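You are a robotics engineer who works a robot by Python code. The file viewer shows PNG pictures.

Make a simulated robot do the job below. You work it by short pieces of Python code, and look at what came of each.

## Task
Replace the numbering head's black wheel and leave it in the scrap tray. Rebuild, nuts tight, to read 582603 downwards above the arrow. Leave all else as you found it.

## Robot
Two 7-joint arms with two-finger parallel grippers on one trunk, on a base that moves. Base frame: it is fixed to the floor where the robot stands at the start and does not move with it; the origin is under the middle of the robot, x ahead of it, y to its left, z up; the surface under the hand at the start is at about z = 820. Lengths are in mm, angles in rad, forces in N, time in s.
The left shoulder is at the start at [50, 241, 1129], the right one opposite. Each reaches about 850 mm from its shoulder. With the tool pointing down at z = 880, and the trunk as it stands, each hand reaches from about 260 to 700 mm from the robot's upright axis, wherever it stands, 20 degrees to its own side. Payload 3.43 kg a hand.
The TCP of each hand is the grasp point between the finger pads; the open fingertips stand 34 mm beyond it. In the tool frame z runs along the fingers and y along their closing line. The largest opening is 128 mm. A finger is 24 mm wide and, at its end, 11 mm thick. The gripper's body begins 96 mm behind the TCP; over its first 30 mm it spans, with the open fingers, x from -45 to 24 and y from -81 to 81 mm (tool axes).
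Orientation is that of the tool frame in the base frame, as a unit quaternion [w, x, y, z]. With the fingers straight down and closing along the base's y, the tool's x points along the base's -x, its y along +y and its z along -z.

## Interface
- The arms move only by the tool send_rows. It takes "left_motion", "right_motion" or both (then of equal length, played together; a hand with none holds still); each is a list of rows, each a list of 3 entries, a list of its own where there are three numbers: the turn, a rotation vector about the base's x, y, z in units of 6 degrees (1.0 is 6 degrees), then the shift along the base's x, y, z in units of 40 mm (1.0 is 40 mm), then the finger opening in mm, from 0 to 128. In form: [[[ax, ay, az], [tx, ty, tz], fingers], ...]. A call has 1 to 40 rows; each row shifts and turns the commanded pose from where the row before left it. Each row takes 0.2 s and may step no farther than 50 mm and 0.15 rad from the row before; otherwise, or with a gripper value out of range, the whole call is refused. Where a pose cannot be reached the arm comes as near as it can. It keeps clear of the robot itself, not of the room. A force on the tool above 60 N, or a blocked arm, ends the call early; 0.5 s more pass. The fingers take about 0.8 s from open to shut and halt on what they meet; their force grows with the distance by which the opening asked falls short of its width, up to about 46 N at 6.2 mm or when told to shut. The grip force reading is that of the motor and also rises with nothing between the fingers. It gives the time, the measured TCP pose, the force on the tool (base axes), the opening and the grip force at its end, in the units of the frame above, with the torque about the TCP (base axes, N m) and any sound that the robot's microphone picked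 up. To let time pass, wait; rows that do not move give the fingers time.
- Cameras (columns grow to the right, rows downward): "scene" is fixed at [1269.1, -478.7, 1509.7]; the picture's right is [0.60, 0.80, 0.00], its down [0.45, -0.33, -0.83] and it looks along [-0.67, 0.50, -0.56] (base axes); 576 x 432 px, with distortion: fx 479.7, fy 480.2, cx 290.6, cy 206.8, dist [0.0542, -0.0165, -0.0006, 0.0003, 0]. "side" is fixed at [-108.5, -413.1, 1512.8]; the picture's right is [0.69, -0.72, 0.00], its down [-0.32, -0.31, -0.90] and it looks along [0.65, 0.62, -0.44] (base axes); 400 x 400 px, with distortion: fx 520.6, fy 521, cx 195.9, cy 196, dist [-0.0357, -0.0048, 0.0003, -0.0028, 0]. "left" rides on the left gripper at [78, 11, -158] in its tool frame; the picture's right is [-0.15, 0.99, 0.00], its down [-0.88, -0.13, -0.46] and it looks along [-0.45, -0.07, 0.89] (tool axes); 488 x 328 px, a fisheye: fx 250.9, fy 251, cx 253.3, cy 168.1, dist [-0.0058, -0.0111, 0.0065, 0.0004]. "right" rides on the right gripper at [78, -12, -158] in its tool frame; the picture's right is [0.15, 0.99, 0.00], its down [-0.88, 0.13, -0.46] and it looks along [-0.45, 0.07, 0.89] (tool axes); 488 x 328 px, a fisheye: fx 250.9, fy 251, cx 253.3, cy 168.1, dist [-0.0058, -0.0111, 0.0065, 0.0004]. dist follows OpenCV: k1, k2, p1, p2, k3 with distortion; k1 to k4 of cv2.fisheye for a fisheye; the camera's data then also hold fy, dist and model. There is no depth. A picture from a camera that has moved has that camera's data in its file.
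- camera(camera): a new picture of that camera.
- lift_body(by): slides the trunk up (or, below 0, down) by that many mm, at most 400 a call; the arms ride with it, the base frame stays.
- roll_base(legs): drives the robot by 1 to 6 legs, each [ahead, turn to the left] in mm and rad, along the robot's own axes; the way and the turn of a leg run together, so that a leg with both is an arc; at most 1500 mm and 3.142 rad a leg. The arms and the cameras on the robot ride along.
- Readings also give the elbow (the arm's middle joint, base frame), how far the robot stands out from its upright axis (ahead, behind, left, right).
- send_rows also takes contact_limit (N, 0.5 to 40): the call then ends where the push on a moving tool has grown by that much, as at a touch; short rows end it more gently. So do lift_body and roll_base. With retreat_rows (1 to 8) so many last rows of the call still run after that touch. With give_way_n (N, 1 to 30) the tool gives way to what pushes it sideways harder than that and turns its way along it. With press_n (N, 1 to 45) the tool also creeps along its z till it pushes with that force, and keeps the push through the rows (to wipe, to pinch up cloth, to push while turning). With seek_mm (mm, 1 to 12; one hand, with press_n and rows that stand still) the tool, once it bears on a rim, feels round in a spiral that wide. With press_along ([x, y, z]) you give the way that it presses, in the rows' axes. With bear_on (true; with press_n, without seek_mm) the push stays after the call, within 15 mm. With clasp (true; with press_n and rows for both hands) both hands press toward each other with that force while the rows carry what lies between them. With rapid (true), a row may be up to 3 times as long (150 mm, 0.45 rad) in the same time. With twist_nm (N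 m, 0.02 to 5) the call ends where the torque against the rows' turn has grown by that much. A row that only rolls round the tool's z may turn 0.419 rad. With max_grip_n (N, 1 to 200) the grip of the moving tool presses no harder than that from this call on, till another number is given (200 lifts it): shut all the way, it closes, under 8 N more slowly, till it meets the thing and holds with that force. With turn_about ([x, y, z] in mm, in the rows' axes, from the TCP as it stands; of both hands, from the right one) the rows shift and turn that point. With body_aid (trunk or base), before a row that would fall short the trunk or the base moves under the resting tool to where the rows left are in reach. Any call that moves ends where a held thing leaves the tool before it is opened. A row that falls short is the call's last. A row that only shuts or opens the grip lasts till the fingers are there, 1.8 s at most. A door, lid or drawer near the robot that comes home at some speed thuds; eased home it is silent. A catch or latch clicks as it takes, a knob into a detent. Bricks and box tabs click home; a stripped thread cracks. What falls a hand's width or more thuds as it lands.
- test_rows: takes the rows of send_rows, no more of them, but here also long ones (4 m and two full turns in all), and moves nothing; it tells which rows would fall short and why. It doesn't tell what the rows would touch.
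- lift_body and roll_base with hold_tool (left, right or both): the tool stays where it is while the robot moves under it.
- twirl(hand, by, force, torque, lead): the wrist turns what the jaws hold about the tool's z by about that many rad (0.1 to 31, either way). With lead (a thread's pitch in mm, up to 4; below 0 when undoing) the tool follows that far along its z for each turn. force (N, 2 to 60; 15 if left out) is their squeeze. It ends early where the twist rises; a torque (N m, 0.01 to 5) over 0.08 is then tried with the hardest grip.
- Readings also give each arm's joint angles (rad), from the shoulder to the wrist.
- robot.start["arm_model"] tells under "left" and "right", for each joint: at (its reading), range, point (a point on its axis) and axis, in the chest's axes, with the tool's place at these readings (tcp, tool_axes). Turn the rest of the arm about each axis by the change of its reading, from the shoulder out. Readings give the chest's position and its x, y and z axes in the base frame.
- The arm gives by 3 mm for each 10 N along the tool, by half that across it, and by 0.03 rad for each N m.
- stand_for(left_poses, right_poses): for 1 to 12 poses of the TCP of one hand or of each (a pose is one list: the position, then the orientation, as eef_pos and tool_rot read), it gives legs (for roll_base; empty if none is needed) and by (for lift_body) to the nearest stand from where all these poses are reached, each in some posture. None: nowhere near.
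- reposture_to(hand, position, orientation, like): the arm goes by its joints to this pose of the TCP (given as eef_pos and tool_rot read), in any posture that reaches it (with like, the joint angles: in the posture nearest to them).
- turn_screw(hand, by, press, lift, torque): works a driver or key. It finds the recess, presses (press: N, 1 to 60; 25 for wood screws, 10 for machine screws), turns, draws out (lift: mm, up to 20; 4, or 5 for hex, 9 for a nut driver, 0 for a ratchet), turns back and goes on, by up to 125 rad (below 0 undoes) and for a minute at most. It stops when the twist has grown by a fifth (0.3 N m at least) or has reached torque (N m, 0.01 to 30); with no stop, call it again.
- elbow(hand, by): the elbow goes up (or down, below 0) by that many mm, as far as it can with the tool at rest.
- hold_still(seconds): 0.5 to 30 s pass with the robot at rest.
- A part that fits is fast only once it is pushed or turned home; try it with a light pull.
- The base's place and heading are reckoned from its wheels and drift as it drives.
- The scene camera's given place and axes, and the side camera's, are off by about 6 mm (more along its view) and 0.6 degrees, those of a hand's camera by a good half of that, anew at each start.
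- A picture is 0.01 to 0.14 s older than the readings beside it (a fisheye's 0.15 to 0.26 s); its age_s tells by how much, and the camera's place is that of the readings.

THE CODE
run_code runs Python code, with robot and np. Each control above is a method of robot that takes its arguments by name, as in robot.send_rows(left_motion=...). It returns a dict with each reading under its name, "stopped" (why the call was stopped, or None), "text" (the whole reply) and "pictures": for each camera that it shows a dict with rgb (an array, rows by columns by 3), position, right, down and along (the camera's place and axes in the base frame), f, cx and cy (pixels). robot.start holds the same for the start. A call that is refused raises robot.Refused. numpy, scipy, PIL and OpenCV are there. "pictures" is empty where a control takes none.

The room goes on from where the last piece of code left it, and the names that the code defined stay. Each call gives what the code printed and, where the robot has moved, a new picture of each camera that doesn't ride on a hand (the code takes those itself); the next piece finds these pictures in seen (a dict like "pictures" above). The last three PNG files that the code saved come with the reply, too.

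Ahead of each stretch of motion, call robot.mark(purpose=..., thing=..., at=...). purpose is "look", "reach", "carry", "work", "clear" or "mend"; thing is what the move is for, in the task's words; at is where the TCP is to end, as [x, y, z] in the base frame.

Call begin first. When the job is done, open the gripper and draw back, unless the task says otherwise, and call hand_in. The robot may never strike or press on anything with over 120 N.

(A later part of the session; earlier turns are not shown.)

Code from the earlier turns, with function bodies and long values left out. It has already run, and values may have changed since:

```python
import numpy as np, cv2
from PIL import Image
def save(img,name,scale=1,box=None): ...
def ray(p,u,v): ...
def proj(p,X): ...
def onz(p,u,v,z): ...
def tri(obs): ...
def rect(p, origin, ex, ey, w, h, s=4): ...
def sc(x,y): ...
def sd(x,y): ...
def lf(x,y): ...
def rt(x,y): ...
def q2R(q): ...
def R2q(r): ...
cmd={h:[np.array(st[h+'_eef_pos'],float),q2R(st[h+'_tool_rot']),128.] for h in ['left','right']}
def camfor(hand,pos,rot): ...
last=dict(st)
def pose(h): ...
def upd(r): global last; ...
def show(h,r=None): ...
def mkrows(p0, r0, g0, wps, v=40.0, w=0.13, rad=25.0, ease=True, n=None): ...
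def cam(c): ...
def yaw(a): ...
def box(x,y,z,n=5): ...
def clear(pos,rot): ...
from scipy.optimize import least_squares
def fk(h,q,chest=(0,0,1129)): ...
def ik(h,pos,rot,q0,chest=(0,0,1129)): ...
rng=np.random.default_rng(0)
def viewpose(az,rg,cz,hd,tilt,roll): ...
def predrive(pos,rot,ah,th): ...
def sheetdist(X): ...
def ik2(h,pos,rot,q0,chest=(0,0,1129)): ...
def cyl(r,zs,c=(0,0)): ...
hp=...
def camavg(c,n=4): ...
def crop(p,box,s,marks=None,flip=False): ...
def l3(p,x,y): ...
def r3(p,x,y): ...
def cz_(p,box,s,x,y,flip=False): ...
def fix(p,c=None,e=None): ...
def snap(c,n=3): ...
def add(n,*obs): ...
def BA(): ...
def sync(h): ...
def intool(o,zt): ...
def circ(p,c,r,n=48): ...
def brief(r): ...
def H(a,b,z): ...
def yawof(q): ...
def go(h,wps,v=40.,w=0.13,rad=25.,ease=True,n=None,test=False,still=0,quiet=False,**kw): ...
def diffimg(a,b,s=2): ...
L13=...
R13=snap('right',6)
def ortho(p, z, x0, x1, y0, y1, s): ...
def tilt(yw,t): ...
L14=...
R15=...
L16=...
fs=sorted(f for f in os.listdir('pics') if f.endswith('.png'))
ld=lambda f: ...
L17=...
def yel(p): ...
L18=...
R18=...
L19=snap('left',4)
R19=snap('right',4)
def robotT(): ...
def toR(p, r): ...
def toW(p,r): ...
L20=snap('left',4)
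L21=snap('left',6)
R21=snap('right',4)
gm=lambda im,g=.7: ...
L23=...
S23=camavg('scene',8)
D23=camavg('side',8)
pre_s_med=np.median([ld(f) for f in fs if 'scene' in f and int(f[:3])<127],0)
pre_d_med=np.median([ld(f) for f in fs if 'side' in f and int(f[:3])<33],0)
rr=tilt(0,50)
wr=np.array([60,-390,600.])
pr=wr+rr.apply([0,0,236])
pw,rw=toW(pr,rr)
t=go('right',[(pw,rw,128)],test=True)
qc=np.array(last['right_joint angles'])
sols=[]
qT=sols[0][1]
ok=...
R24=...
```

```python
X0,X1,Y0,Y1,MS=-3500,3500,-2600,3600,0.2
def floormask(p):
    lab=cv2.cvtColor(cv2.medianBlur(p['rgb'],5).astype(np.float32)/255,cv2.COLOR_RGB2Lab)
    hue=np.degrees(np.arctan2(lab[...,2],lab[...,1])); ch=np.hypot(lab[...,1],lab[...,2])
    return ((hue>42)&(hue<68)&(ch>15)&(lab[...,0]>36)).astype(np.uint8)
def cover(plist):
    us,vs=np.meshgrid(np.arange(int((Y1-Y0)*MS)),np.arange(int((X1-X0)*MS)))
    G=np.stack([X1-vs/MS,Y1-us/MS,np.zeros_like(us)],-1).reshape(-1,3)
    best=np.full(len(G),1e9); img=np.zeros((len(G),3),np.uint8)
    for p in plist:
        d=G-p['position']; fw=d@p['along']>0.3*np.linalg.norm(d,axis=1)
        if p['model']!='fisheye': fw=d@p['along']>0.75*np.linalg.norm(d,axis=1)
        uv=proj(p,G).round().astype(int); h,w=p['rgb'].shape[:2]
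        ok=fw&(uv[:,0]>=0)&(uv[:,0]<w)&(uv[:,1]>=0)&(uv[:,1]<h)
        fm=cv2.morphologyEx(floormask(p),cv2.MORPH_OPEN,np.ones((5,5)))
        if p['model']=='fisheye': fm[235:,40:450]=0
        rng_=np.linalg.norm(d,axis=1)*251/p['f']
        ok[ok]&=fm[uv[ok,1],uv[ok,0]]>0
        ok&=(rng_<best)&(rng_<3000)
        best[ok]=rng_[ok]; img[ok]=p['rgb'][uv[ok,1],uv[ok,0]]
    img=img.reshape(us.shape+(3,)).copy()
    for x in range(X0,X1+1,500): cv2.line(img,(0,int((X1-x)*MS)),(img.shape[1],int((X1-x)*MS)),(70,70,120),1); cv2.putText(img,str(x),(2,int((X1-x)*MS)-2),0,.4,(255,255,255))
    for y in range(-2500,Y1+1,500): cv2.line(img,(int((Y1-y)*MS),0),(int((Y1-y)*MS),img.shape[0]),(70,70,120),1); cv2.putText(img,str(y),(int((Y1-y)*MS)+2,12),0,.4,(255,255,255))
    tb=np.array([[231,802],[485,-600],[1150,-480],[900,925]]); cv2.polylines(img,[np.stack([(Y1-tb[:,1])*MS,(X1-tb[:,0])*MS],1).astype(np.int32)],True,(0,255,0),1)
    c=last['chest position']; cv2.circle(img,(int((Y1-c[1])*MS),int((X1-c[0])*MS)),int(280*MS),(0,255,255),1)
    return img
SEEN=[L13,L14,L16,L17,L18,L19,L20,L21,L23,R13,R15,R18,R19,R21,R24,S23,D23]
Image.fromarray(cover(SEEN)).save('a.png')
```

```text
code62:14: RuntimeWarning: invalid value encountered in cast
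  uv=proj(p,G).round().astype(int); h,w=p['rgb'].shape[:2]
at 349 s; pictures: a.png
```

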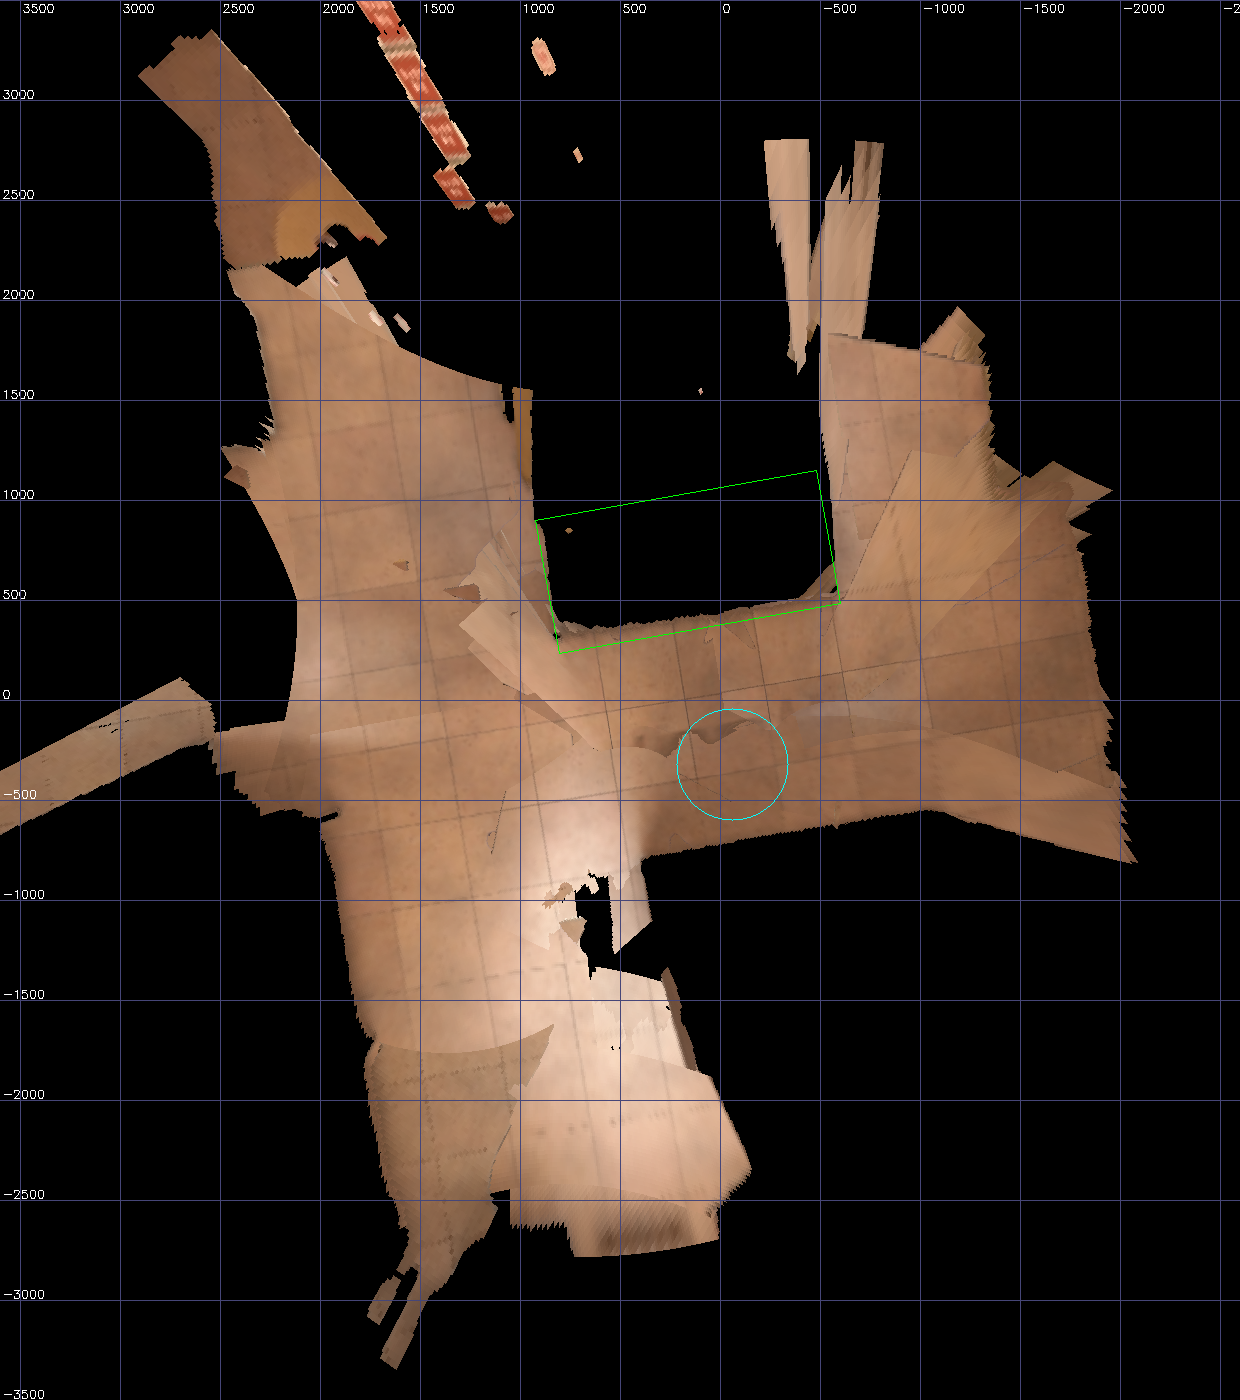

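```python
robot.mark(purpose='mend',thing='dropped right nut (search behind the table)',at=[1030,1480,270])
r=upd(robot.lift_body(by=150))
for h in ['left','right']: sync(h)
rr=tilt(-10,52); wr=np.array([30,375,555.]); pr=wr+rr.apply([0,0,236]); pw,rw=toW(pr,rr)
t=go('left',[(pw,rw,128)],test=True)
if 'every row is in reach' in t['text']: go('left',[(pw,rw,128)])
print(last['stands out'])
if last['stands out'][2]<470:
    r=upd(robot.roll_base(legs=[[135,0],[0,1.571],[900,0]])); print(r['stopped'],last['robot x, y, heading'],last.get('heard'))
    for h in ['left','right']: sync(h)
    L25=snap('left',4);R25=snap('right',4)
    Image.fromarray(np.vstack([cv2.resize(gm(p['rgb'])[::-1,::-1],None,fx=2.4,fy=2.4,interpolation=cv2.INTER_CUBIC)[150:] for p in (L25,R25)])).save('a.png')
```

```text
4 every row is in reach
left t 352.4 pos [-167.   308.9  264. ] rot [ -0.36 -51.8   -0.47] F [0.2, -0.1, -0.3] T [0.01, -0.02, 0.02] w 127.6 gf 0.0 stop None
   meas-cmd [0.55 0.26 1.9 ]
[280.0, 280.0, 439.0, 471.0]
None [-288.4, 850.9, 1.687] thud, thud
at 363 s; pictures: scene, side, a.png
```

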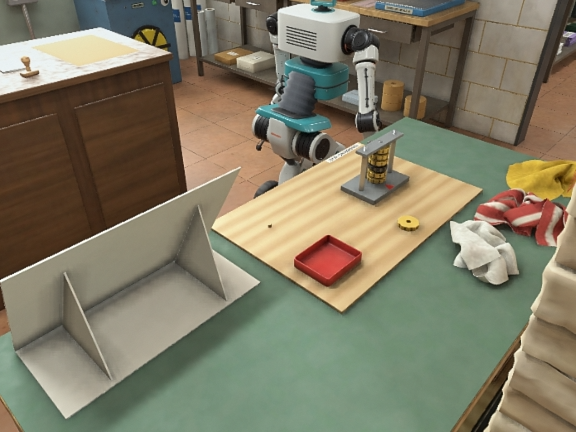

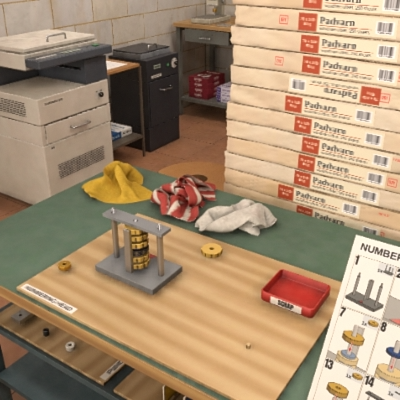

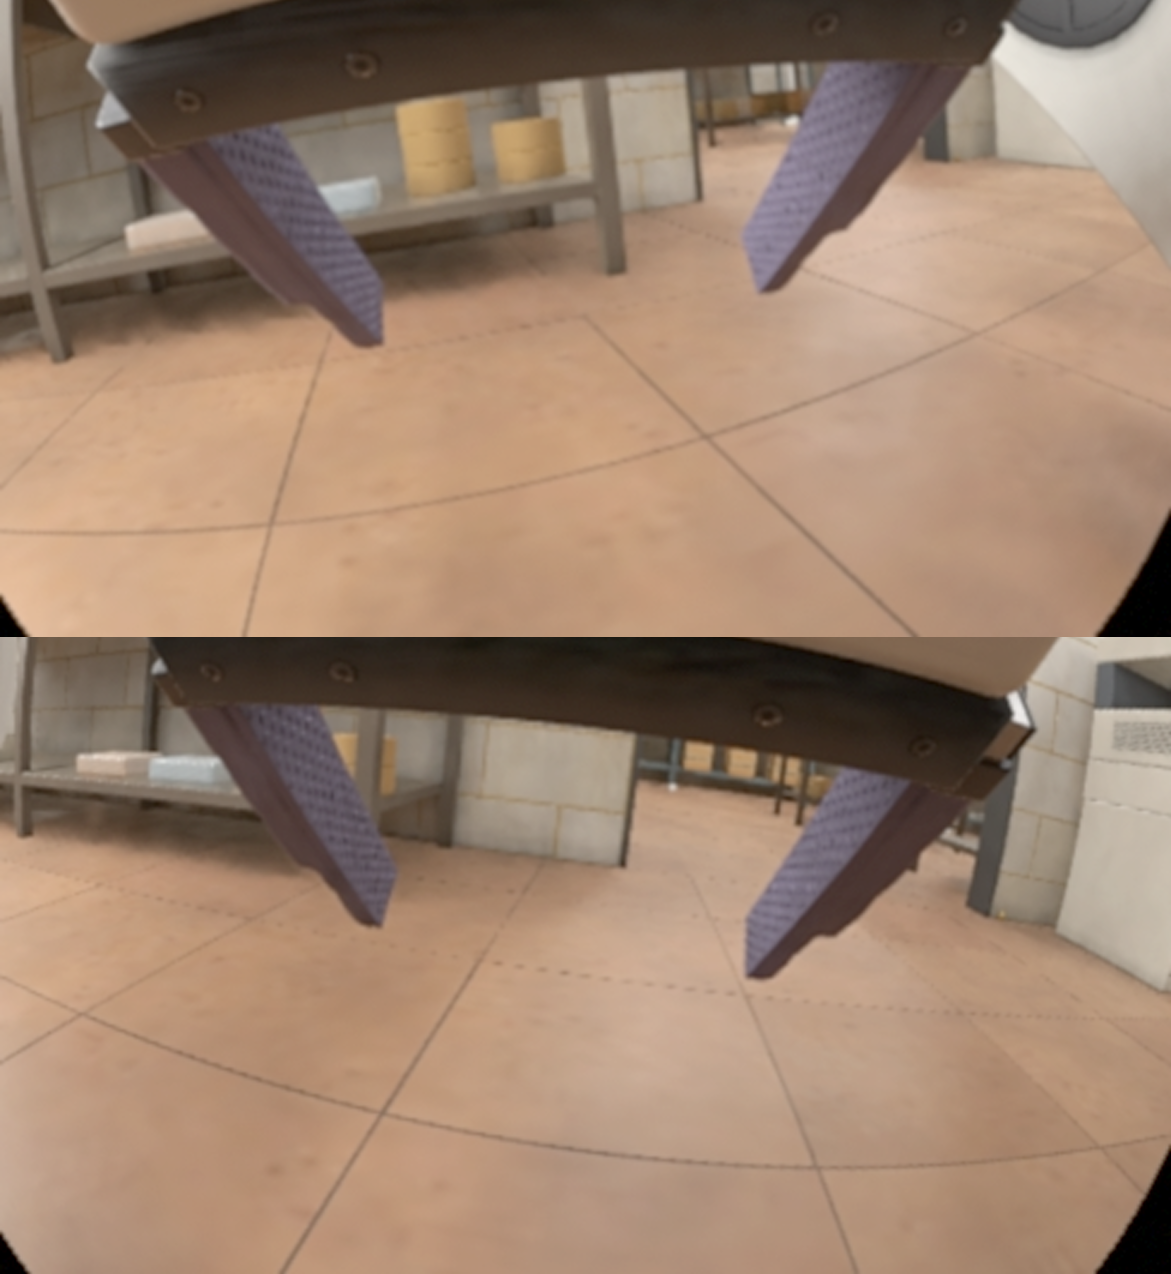

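```python
last.pop('heard',None); print('heard now:',r.get('heard'))
L25=snap('left',8);R25=snap('right',8)
uR=487-(1002.5/2.4-.5); vR=327-((913-637+150+.5)/2.4-.5); uL=487-(948.5/2.4-.5); vL=327-((157+150+.5)/2.4-.5)
print(uR,vR,uL,vL,onz(fix(R25),uR,vR,7),onz(fix(L25),uL,vL,7),tri([(fix(R25),uR,vR),(fix(L25),uL,vL)]))
bx=lambda u,v,a=30,b=22:(int(u)-a,int(v)-b,int(u)+a,int(v)+b)
Image.fromarray(np.hstack([crop(R25,bx(uR,vR),13,flip=True),crop(L25,bx(uL,vL),13,flip=True)])).save('a.png')
```

```text
heard now: None
69.79166666666663 149.79166666666666 92.29166666666663 199.375 [1224.85 2723.87    7.  ] [1262.47 2787.33    7.  ] (array([1261.96, 2784.75,    1.44]), [5.9, 5.9])
at 363 s; pictures: a.png
```

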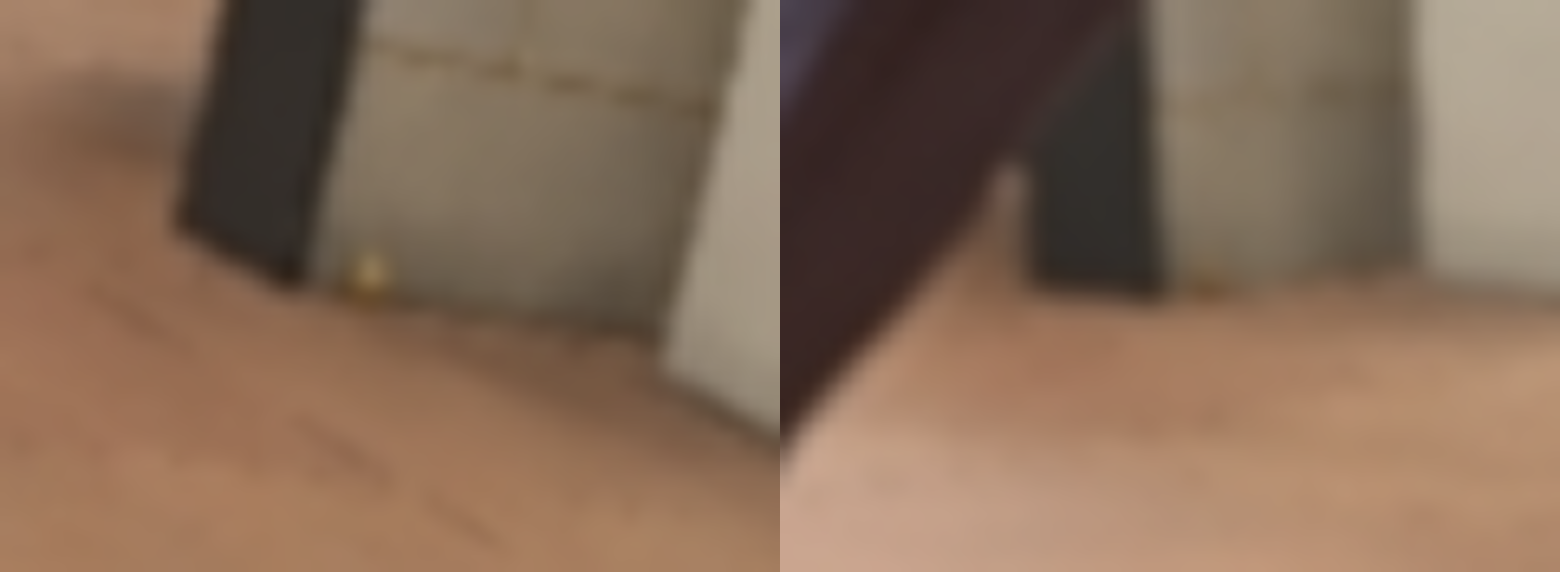

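```python
def rr_(x,y): return (fix(R25),487-((x+.5)/2.4-.5),327-((y-637+150+.5)/2.4-.5))
def ll_(x,y): return (fix(L25),487-((x+.5)/2.4-.5),327-((y+150+.5)/2.4-.5))
for nm,xy in dict(frame_in=(968,908),frame=(992,917),pr_back=(1057,932),pr_mid=(1165,989),doorL=(626,866),wallL=(455,846)).items(): print(nm,onz(*rr_(*xy),0))
for nm,xy in dict(frame_in=(925,160),frame=(948,161),pr_back=(996,158),pr_mid=(1090,168),doorL=(700,200),bench=(618,274)).items(): print(nm,onz(*ll_(*xy),0))
print(onz(*l3(fix(L18),1255,10),0),onz(*l3(fix(L18),1402,27),0),onz(D23,37,206,0),onz(D23,51,197,0),onz(D23,0,190,0))
print(last['chest position'],last['stands out'])
```

```text
frame_in [1096.13 2743.53    0.  ]
frame [1152.84 2665.96    0.  ]
pr_back [1398.99 2609.45    0.  ]
pr_mid [1502.32 2133.65    0.  ]
doorL [ -18.3  2540.27    0.  ]
wallL [-476.35 2455.82    0.  ]
frame_in [1150.89 2823.8     0.  ]
frame [1198.19 2723.84    0.  ]
pr_back [1445.97 2651.84    0.  ]
pr_mid [1506.38 2170.71    0.  ]
doorL [ -16.52 2572.93    0.  ]
bench [-444.1  1903.17    0.  ]
[1347.57 2224.06    0.  ] [1931.86 2340.96    0.  ] [1300.01 2344.83    0.  ] [1432.03 2393.14    0.  ] [1250.21 2735.2     0.  ]
[-288.1, 847.4, 981.4] [280.0, 280.0, 438.0, 472.0]
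at 363 s; pictures: none, as the robot has not moved
```

```python
def simlegs(s,legs):
    x,y,h=s
    for d,t in legs:
        if abs(t)<1e-6: fx_,fy_=d,0
        else: fx_,fy_=d*np.sin(t)/t,d*(1-np.cos(t))/t
        x+=fx_*np.cos(h)-fy_*np.sin(h); y+=fx_*np.sin(h)+fy_*np.cos(h); h+=t
    return np.array([x,y,h])
s0=last['robot x, y, heading']
goal=np.array([880,1800,np.radians(92)])
sol=least_squares(lambda v:(simlegs(s0,[[470*v[0],-v[0]],[v[1],0],[200*v[2],v[2]]])-goal)*[1,1,500],[1.2,900,1.2]).x
legs=[[470*sol[0],-sol[0]],[sol[1],0],[200*sol[2],sol[2]]];print(legs,simlegs(s0,legs[:1]),simlegs(s0,legs[:2]))
robot.mark(purpose='mend',thing='dropped right nut',at=[1240,2750,40])
r=upd(robot.roll_base(legs=[[float(a),float(b)] for a,b in legs])); print(r['stopped'],last['robot x, y, heading'],r.get('heard'))
for h in ['left','right']: sync(h)
L26=snap('left',4);R26=snap('right',4)
save(np.ascontiguousarray(R26['rgb'][::-1,::-1]),'a.png',3);save(np.ascontiguousarray(L26['rgb'][::-1,::-1]),'b.png',3)
```

```text
[[np.float64(633.3913806721243), np.float64(-1.347641235472605)], [np.float64(768.554785759494), 0], [np.float64(253.26882946147765), np.float64(1.2663441473073882)]] [  21.98 1348.59    0.34] [ 746.7  1604.43    0.34]
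None [877.0, 1791.0, 1.567] None
at 373 s; pictures: scene, side, a.png, b.png
```

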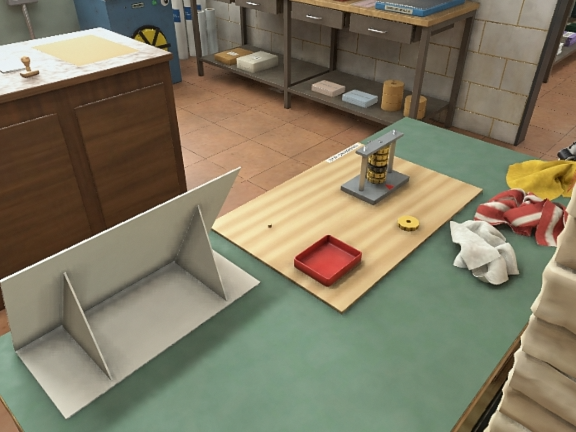

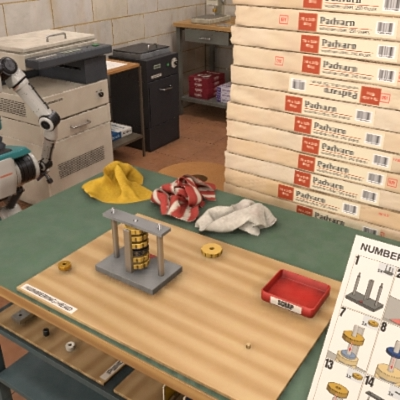

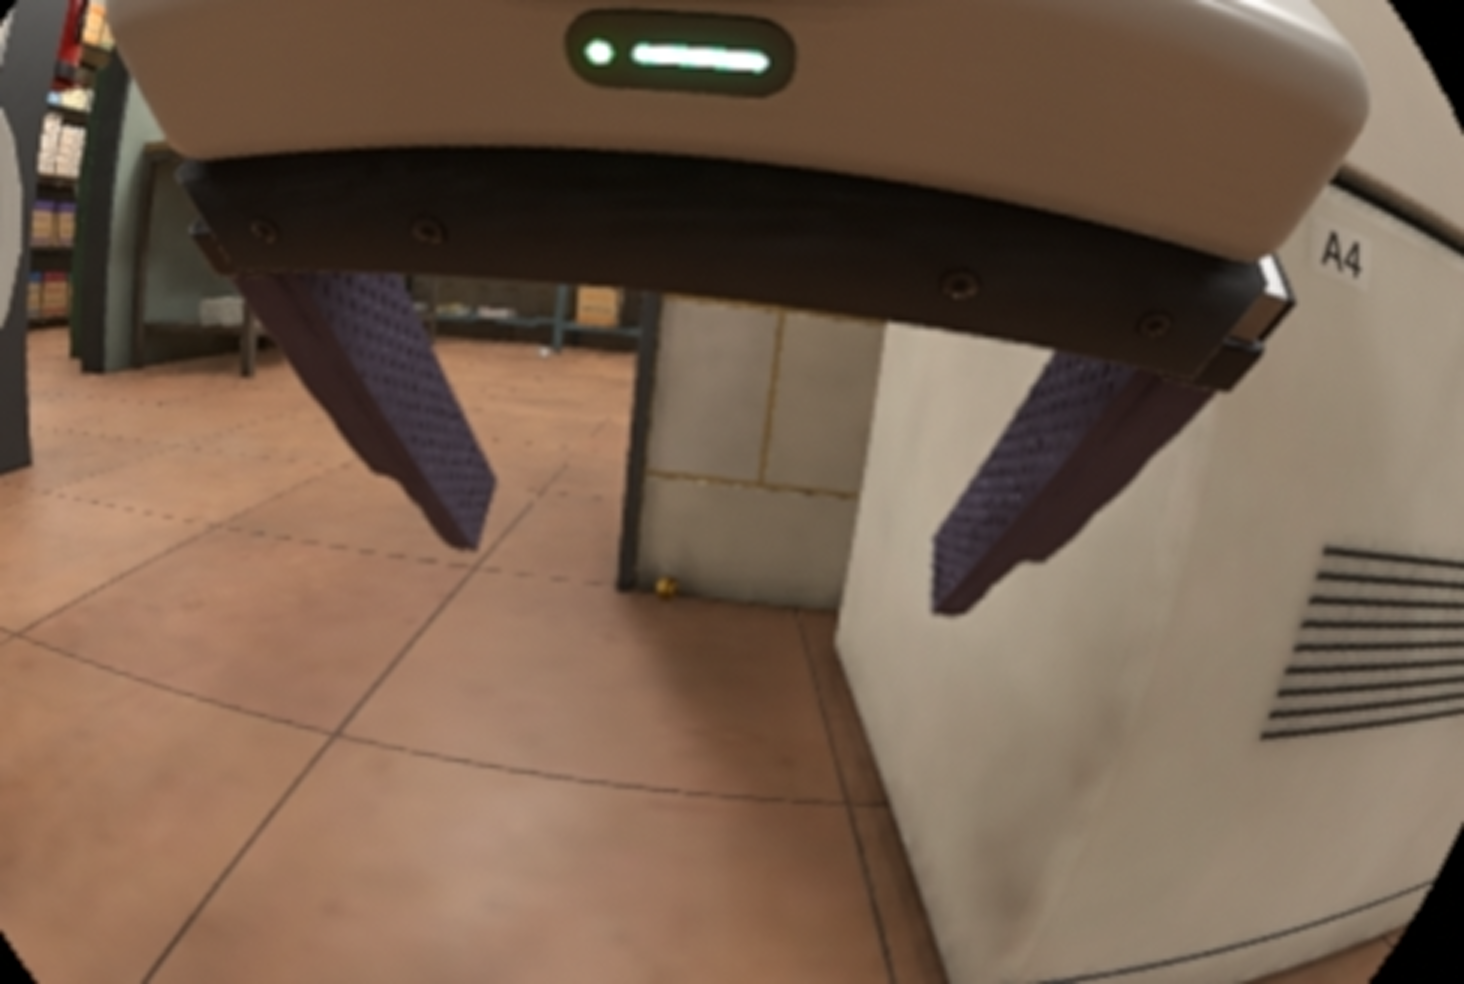

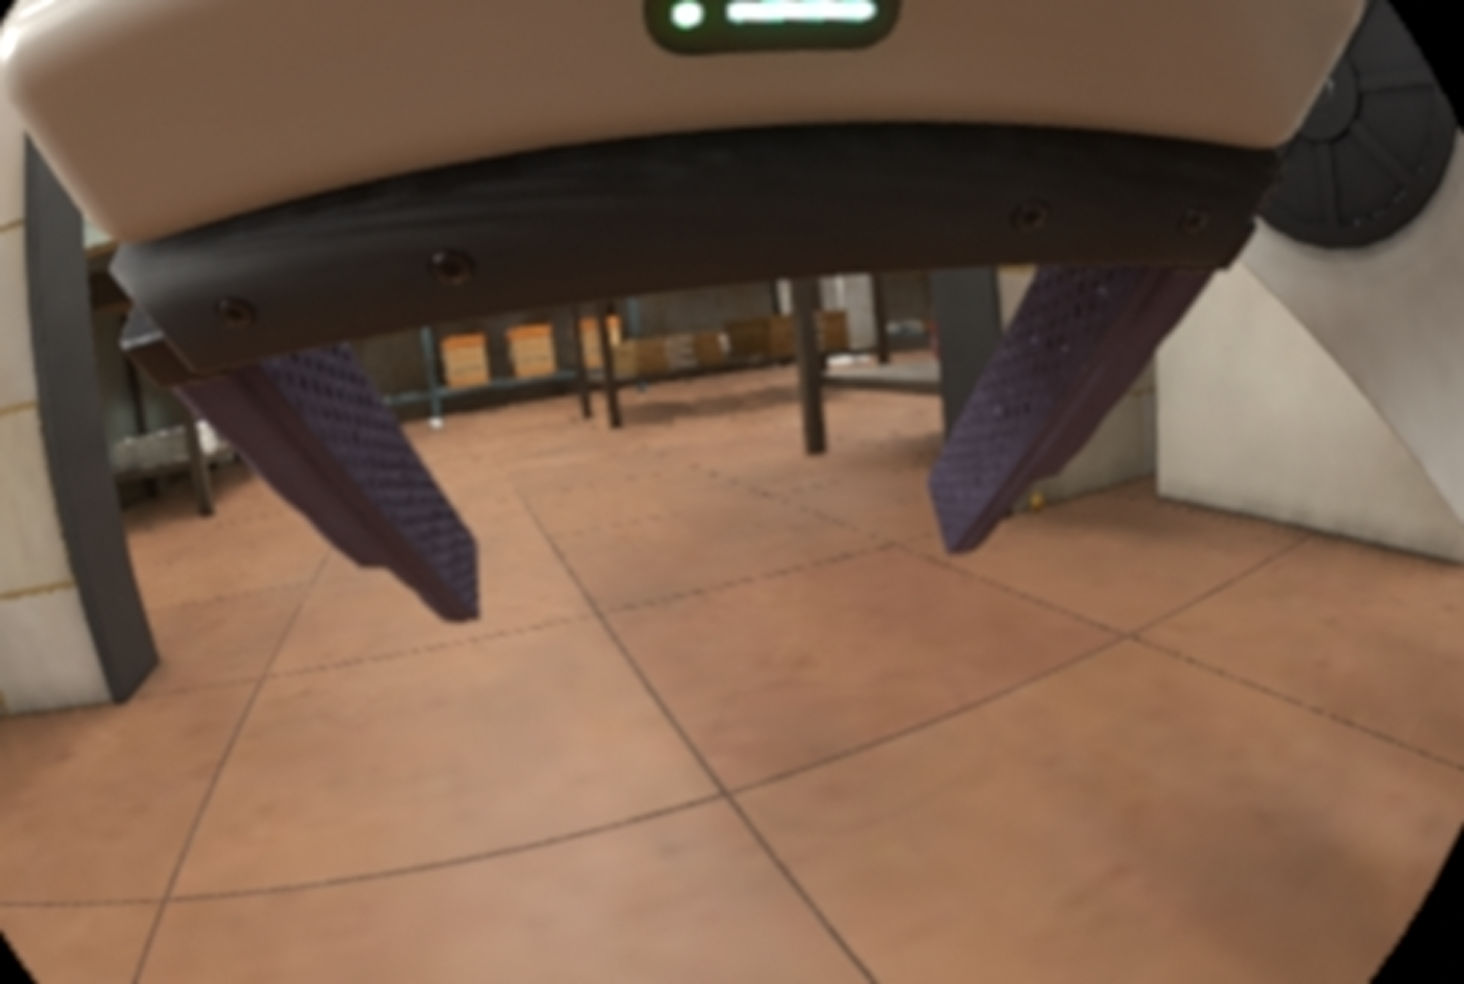

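```python
L26=snap('left',8);R26=snap('right',8)
oR=r3(fix(R26),667,588);oL=r3(fix(L26),1037,502)
print('nut',tri([oR,oL]),onz(*oR,15),onz(*oL,15))
for nm,xy in dict(frameL=(617,589),frameR=(637,591),wall=(760,604),wall2=(835,609),prb=(836,645),prm=(893,810),prf=(946,980)).items(): print(nm,onz(*r3(fix(R26),*xy),0))
for nm,xy in dict(doorL=(118,703),doorL2=(158,662),wall=(1150,475),prb=(1160,495),prm=(1455,563),leg=(816,453)).items(): print(nm,onz(*r3(fix(L26),*xy),0))
Image.fromarray(np.hstack([crop(R26,bx(oR[1],oR[2],20,15),20,flip=True),crop(L26,bx(oL[1],oL[2],20,15),20,flip=True)])).save('a.png')
print(last['chest position'],last['chest axes'],last['right_joint angles'])
```

```text
nut (array([1198.66, 2680.82,   14.46]), [1.8, 1.8]) [1199.33 2674.63   15.  ] [1201.36 2684.86   15.  ]
frameL [1138.32 2685.21   -0.  ]
frameR [1162.29 2688.36   -0.  ]
wall [1310.64 2701.54    0.  ]
wall2 [1403.69 2715.81    0.  ]
prb [1397.18 2609.95    0.  ]
prm [1422.03 2316.88    0.  ]
prf [1435.02 2145.05    0.  ]
doorL [ -32.98 2596.04    0.  ]
doorL2 [ -32.94 2725.2     0.  ]
wall [1506.56 2726.19    0.  ]
prb [1412.02 2620.74    0.  ]
prm [1449.32 2120.21    0.  ]
leg [1158.61 3409.37    0.  ]
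[879.5, 1790.5, 981.4] [[0.0029, 1.0, 0.0], [-1.0, 0.0029, 0.0001], [0.0001, 0.0, 1.0]] [-0.494, 0.424, -0.206, 1.023, -2.82, -0.38, -2.988]
at 373 s; pictures: a.png
```

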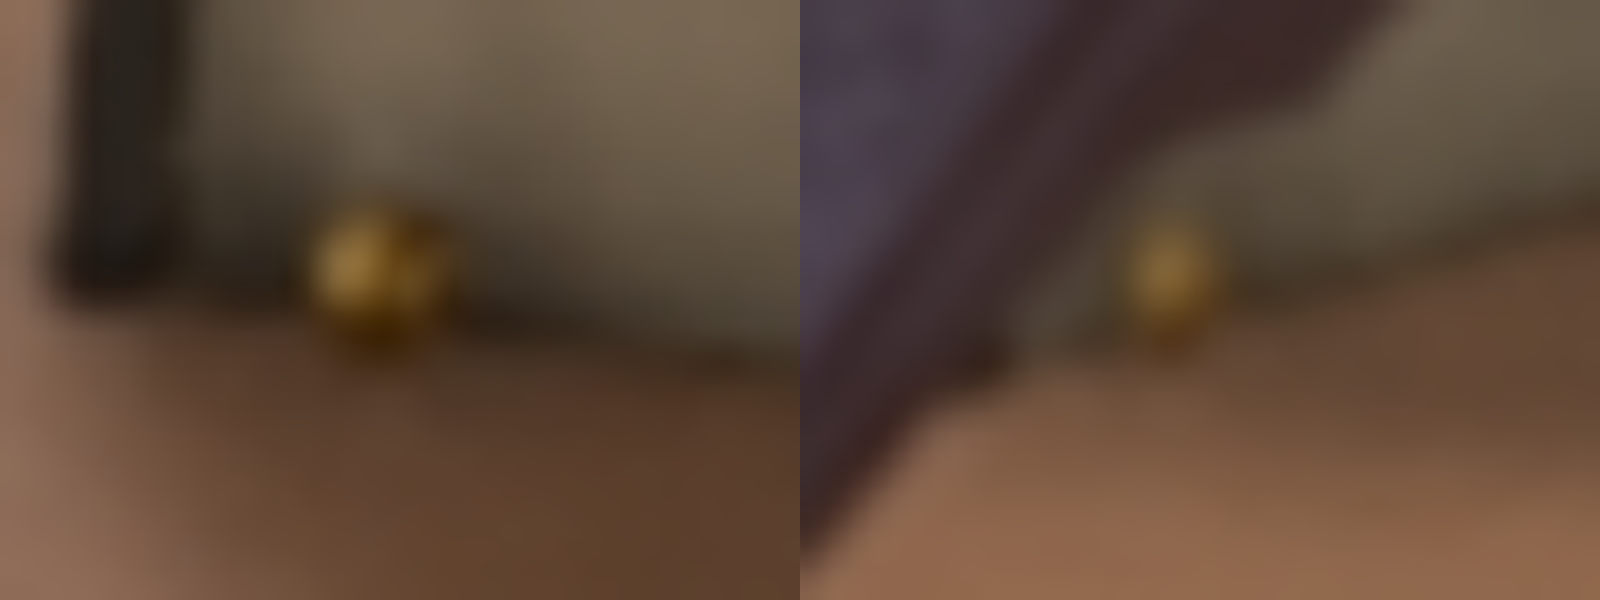

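```python
qc=np.array(last['right_joint angles'])
def wr_pose(w,t,yw=0): 
    r_=tilt(yw,t); return np.array(w,float)+r_.apply([0,0,236]),r_
for w,t in [((70,-365,570),25),((150,-360,552),25),((160,-360,560),20),((130,-360,548),30)]:
    pr,rr=wr_pose(w,t)
    for q0 in [qc,np.array([-.1,.3,0,.6,1.2,.3,-1.2]),np.array([0,.5,-1.2,.6,1.2,.3,0])]:
        q,e=ik('right',pr,rr,q0); print(w,t,q,round(e,4),fk('right',q)[2][3].round())
pr,rr=wr_pose((70,-365,570),25); pw,rw=toW(pr,rr)
go('right',[(pw,rw,50)],test=True)
pr2,rr2=wr_pose((150,-360,552),25); pw2,rw2=toW(pr2,rr2)
go('right',[(pw,rw,50),(pw2,rw2,50)],test=True,v=15)
```

```text
(70, -365, 570) 25 [-0.36  0.39 -0.37  0.84 -2.8  -0.03 -2.95] 0.0 [ -34. -353.  852.]
(70, -365, 570) 25 [-0.33  0.45 -0.52  0.84  1.33  0.08 -0.66] 0.0001 [ -26. -366.  855.]
(70, -365, 570) 25 [-0.14  0.6  -1.12  0.84  1.83  0.3  -0.65] 0.0001 [  21. -401.  864.]
(150, -360, 552) 25 [-0.05  0.37 -0.63  0.56 -2.75 -0.05 -2.81] 0.0 [  51. -342.  835.]
(150, -360, 552) 25 [-0.11  0.19  0.06  0.56  1.5  -0.2  -1.45] 0.0001 [  37. -301.  824.]
(150, -360, 552) 25 [ 0.    0.42 -0.91  0.56  1.29  0.11 -0.31] 0.0001 [  63. -353.  840.]
(160, -360, 560) 20 [-0.07  0.4  -0.64  0.64 -2.58  0.09 -2.96] 0.0 [  47. -351.  838.]
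(160, -360, 560) 20 [-0.13  0.19  0.06  0.64  0.89 -0.26 -0.84] 0.0 [  31. -302.  825.]
(160, -360, 560) 20 [ 0.21  0.52 -1.63  0.64  2.23  0.21 -0.62] 0.0001 [ 107. -377.  855.]
(130, -360, 548) 30 [-0.1   0.34 -0.5   0.54 -2.84 -0.16 -2.84] 0.0 [  38. -334.  833.]
(130, -360, 548) 30 [-0.04  0.41 -0.87  0.54  1.04  0.22 -0.1 ] 0.0001 [  52. -350.  838.]
(130, -360, 548) 30 [ 0.01  0.44 -1.06  0.54  1.29  0.27 -0.18] 0.0 [  61. -356.  841.]
5 every row is in reach
15 every row is in reach
at 373 s; pictures: scene, side
```

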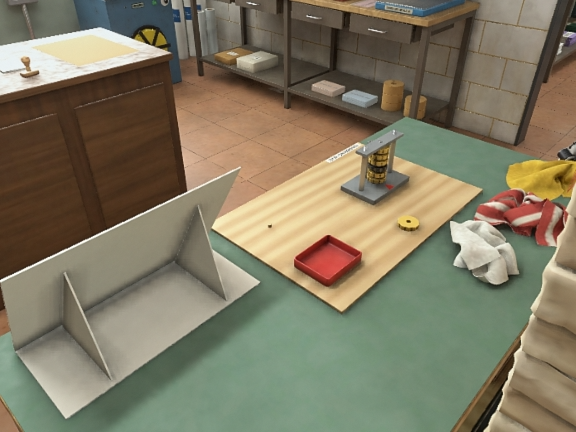

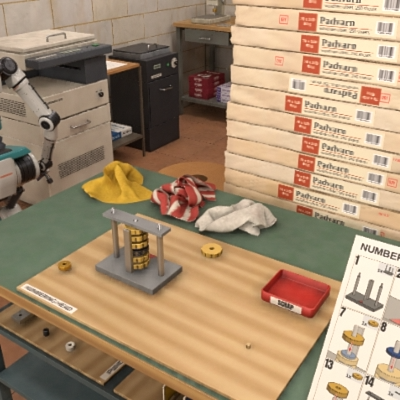

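```python
robot.mark(purpose='mend',thing='dropped right nut',at=[1199,2681,40])
pl,rl=wr_pose((70,420,680),50,-25); plw,rlw=toW(pl,rl)
rowsR,*eR=mkrows(*cmd['right'],[(pw,rw,50)],n=7); rowsL,*eL=mkrows(*cmd['left'],[(plw,rlw,128)],n=7)
t=robot.test_rows(left_motion=rowsL,right_motion=rowsR);print(t['text'])
if 'every row is in reach' in t['text']:
    r=upd(robot.send_rows(left_motion=rowsL,right_motion=rowsR)); print(last['stands out'])
    s0=last['robot x, y, heading']; goal=np.array([863,2385,np.radians(95)])
    sol=least_squares(lambda v:(simlegs(s0,[[v[0],v[1]],[v[0],v[2]]])-goal)*[1,1,500],[300,0.01,0.1]).x
    legs=[[float(sol[0]),float(sol[1])],[float(sol[0]),float(sol[2])]];print(legs)
    r=upd(robot.roll_base(legs=legs)); print(r['stopped'],last['robot x, y, heading'],r.get('heard'))
    for h in ['left','right']: sync(h)
    L27=snap('left',6);R27=snap('right',6)
    save(np.ascontiguousarray(gm(R27['rgb'])[::-1,::-1]),'a.png',3);save(np.ascontiguousarray(gm(L27['rgb'])[::-1,::-1]),'b.png',2)
    print(proj(fix(R27),[1199,2681,15]),pose('right')[0])
```

```text
every row is in reach
[295.0, 280.0, 474.0, 430.0]
[[297.10147289328535, 0.009212724301515155], [297.10147289328535, 0.08185006509309799]]
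None [870.5, 2367.3, 1.643] None
[[259.82 116.03]] [1221.9 2564.1  208.6]
at 379 s; pictures: scene, side, a.png, b.png
```

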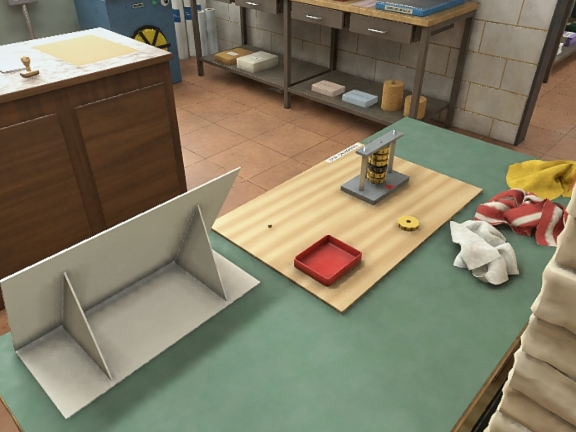

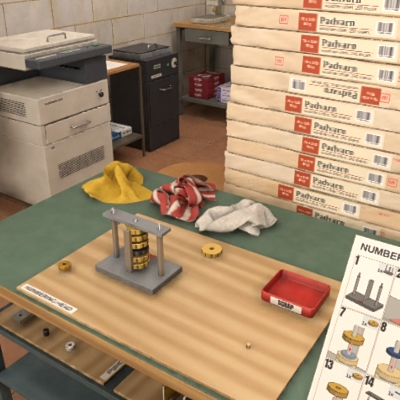

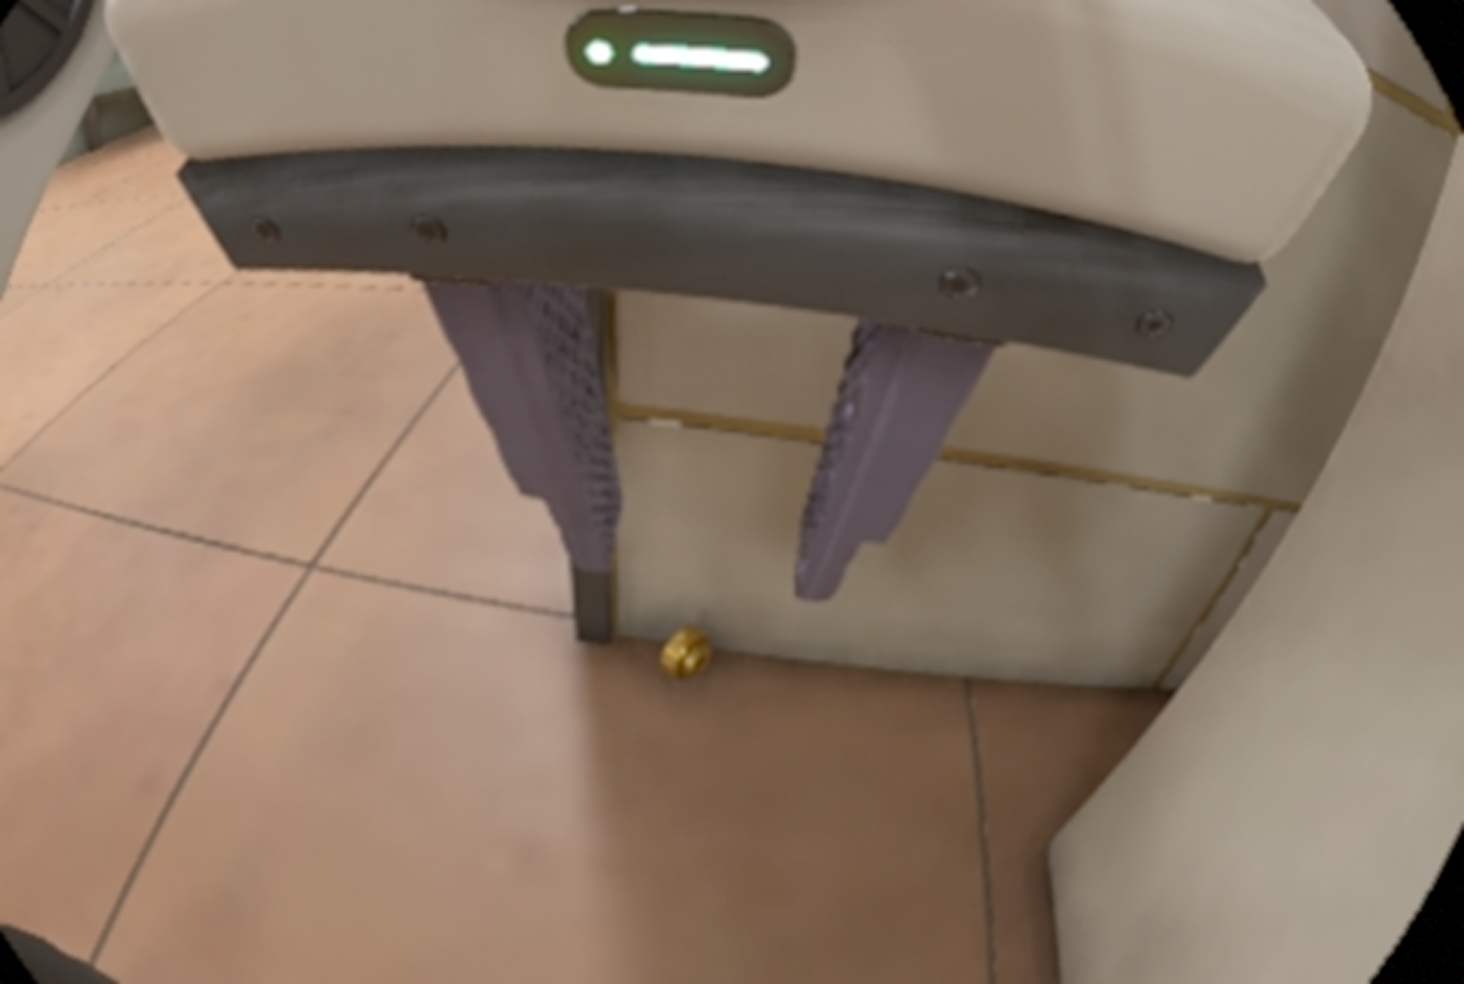

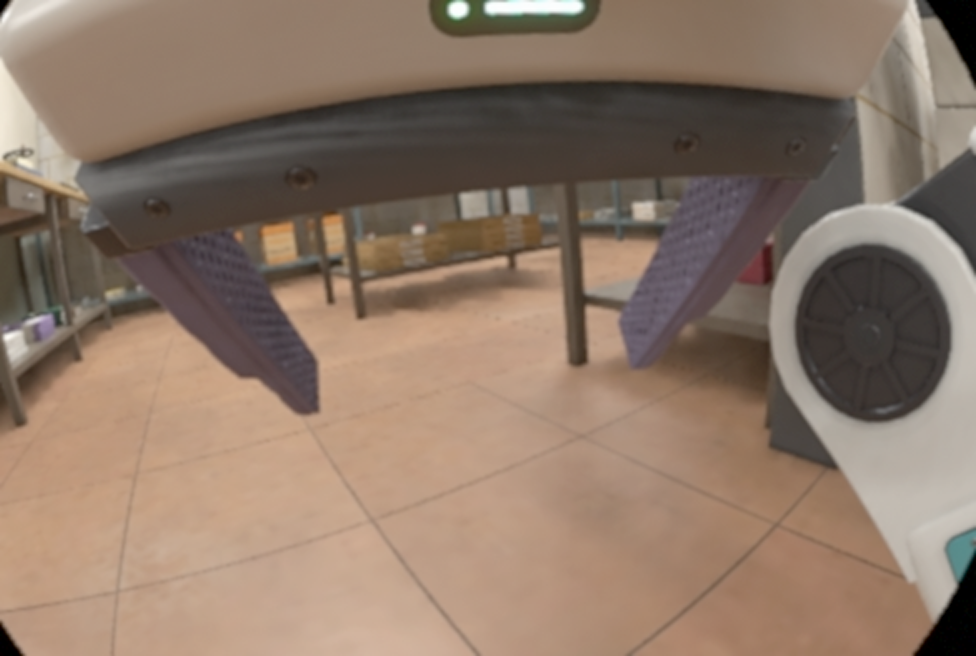

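```python
print(last['trunk travel left (down, up)'])
dz=max(last['trunk travel left (down, up)'][0]+1,-150)
r=upd(robot.lift_body(by=dz)); brief(r); print(last['chest position'],last['right_joint angles'],last['right_elbow'])
for h in ['left','right']: sync(h)
R28=snap('right',10); print(pose('right')[0])
o27=r3(fix(R27),686,654); Xn=onz(*o27,15); print(Xn)
u,v=proj(fix(R28),Xn)[0]; print(u,v)
save(np.ascontiguousarray(gm(R28['rgb'])[::-1,::-1]),'a.png',3)
Image.fromarray(np.hstack([gm(crop(R27,bx(o27[1],o27[2],20,20),20,flip=True)),gm(crop(R28,bx(u,v,20,20),20,flip=True))])).save('b.png')
```

```text
[-152.0, 249.0]
t: 380.8
left_eef_pos: [510.0, 2577.2, 303.4]
left_tool_rot: [0.347, -0.516, 0.745, 0.24]
left_force: [-0.6, 0.9, -1.2]
left_torque: [0.01, -0.01, -0.02]
left_grip_width: 127.6
left_finger_force: 0.0
left_joint angles: [0.401, -0.248, 2.091, 1.457, 0.295, -1.744, -2.491]
left_elbow: [675.9, 2518.4, 618.2]
left hand out of reach, approached as far as the arm can: row 1 (row 1: the arm would meet the robot's body; short by 72.0 mm and 0.0 rad)
[868.8, 2369.5, 903.8] [-0.367, 0.4, -0.37, 0.853, -2.866, -0.023, -2.882] [1228.0, 2362.5, 628.2]
[1221.4 2565.1  130.1]
[1203.82 2668.18   15.  ]
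255.97273542722436 144.82185147073594
at 381 s; pictures: scene, side, a.png, b.png
```

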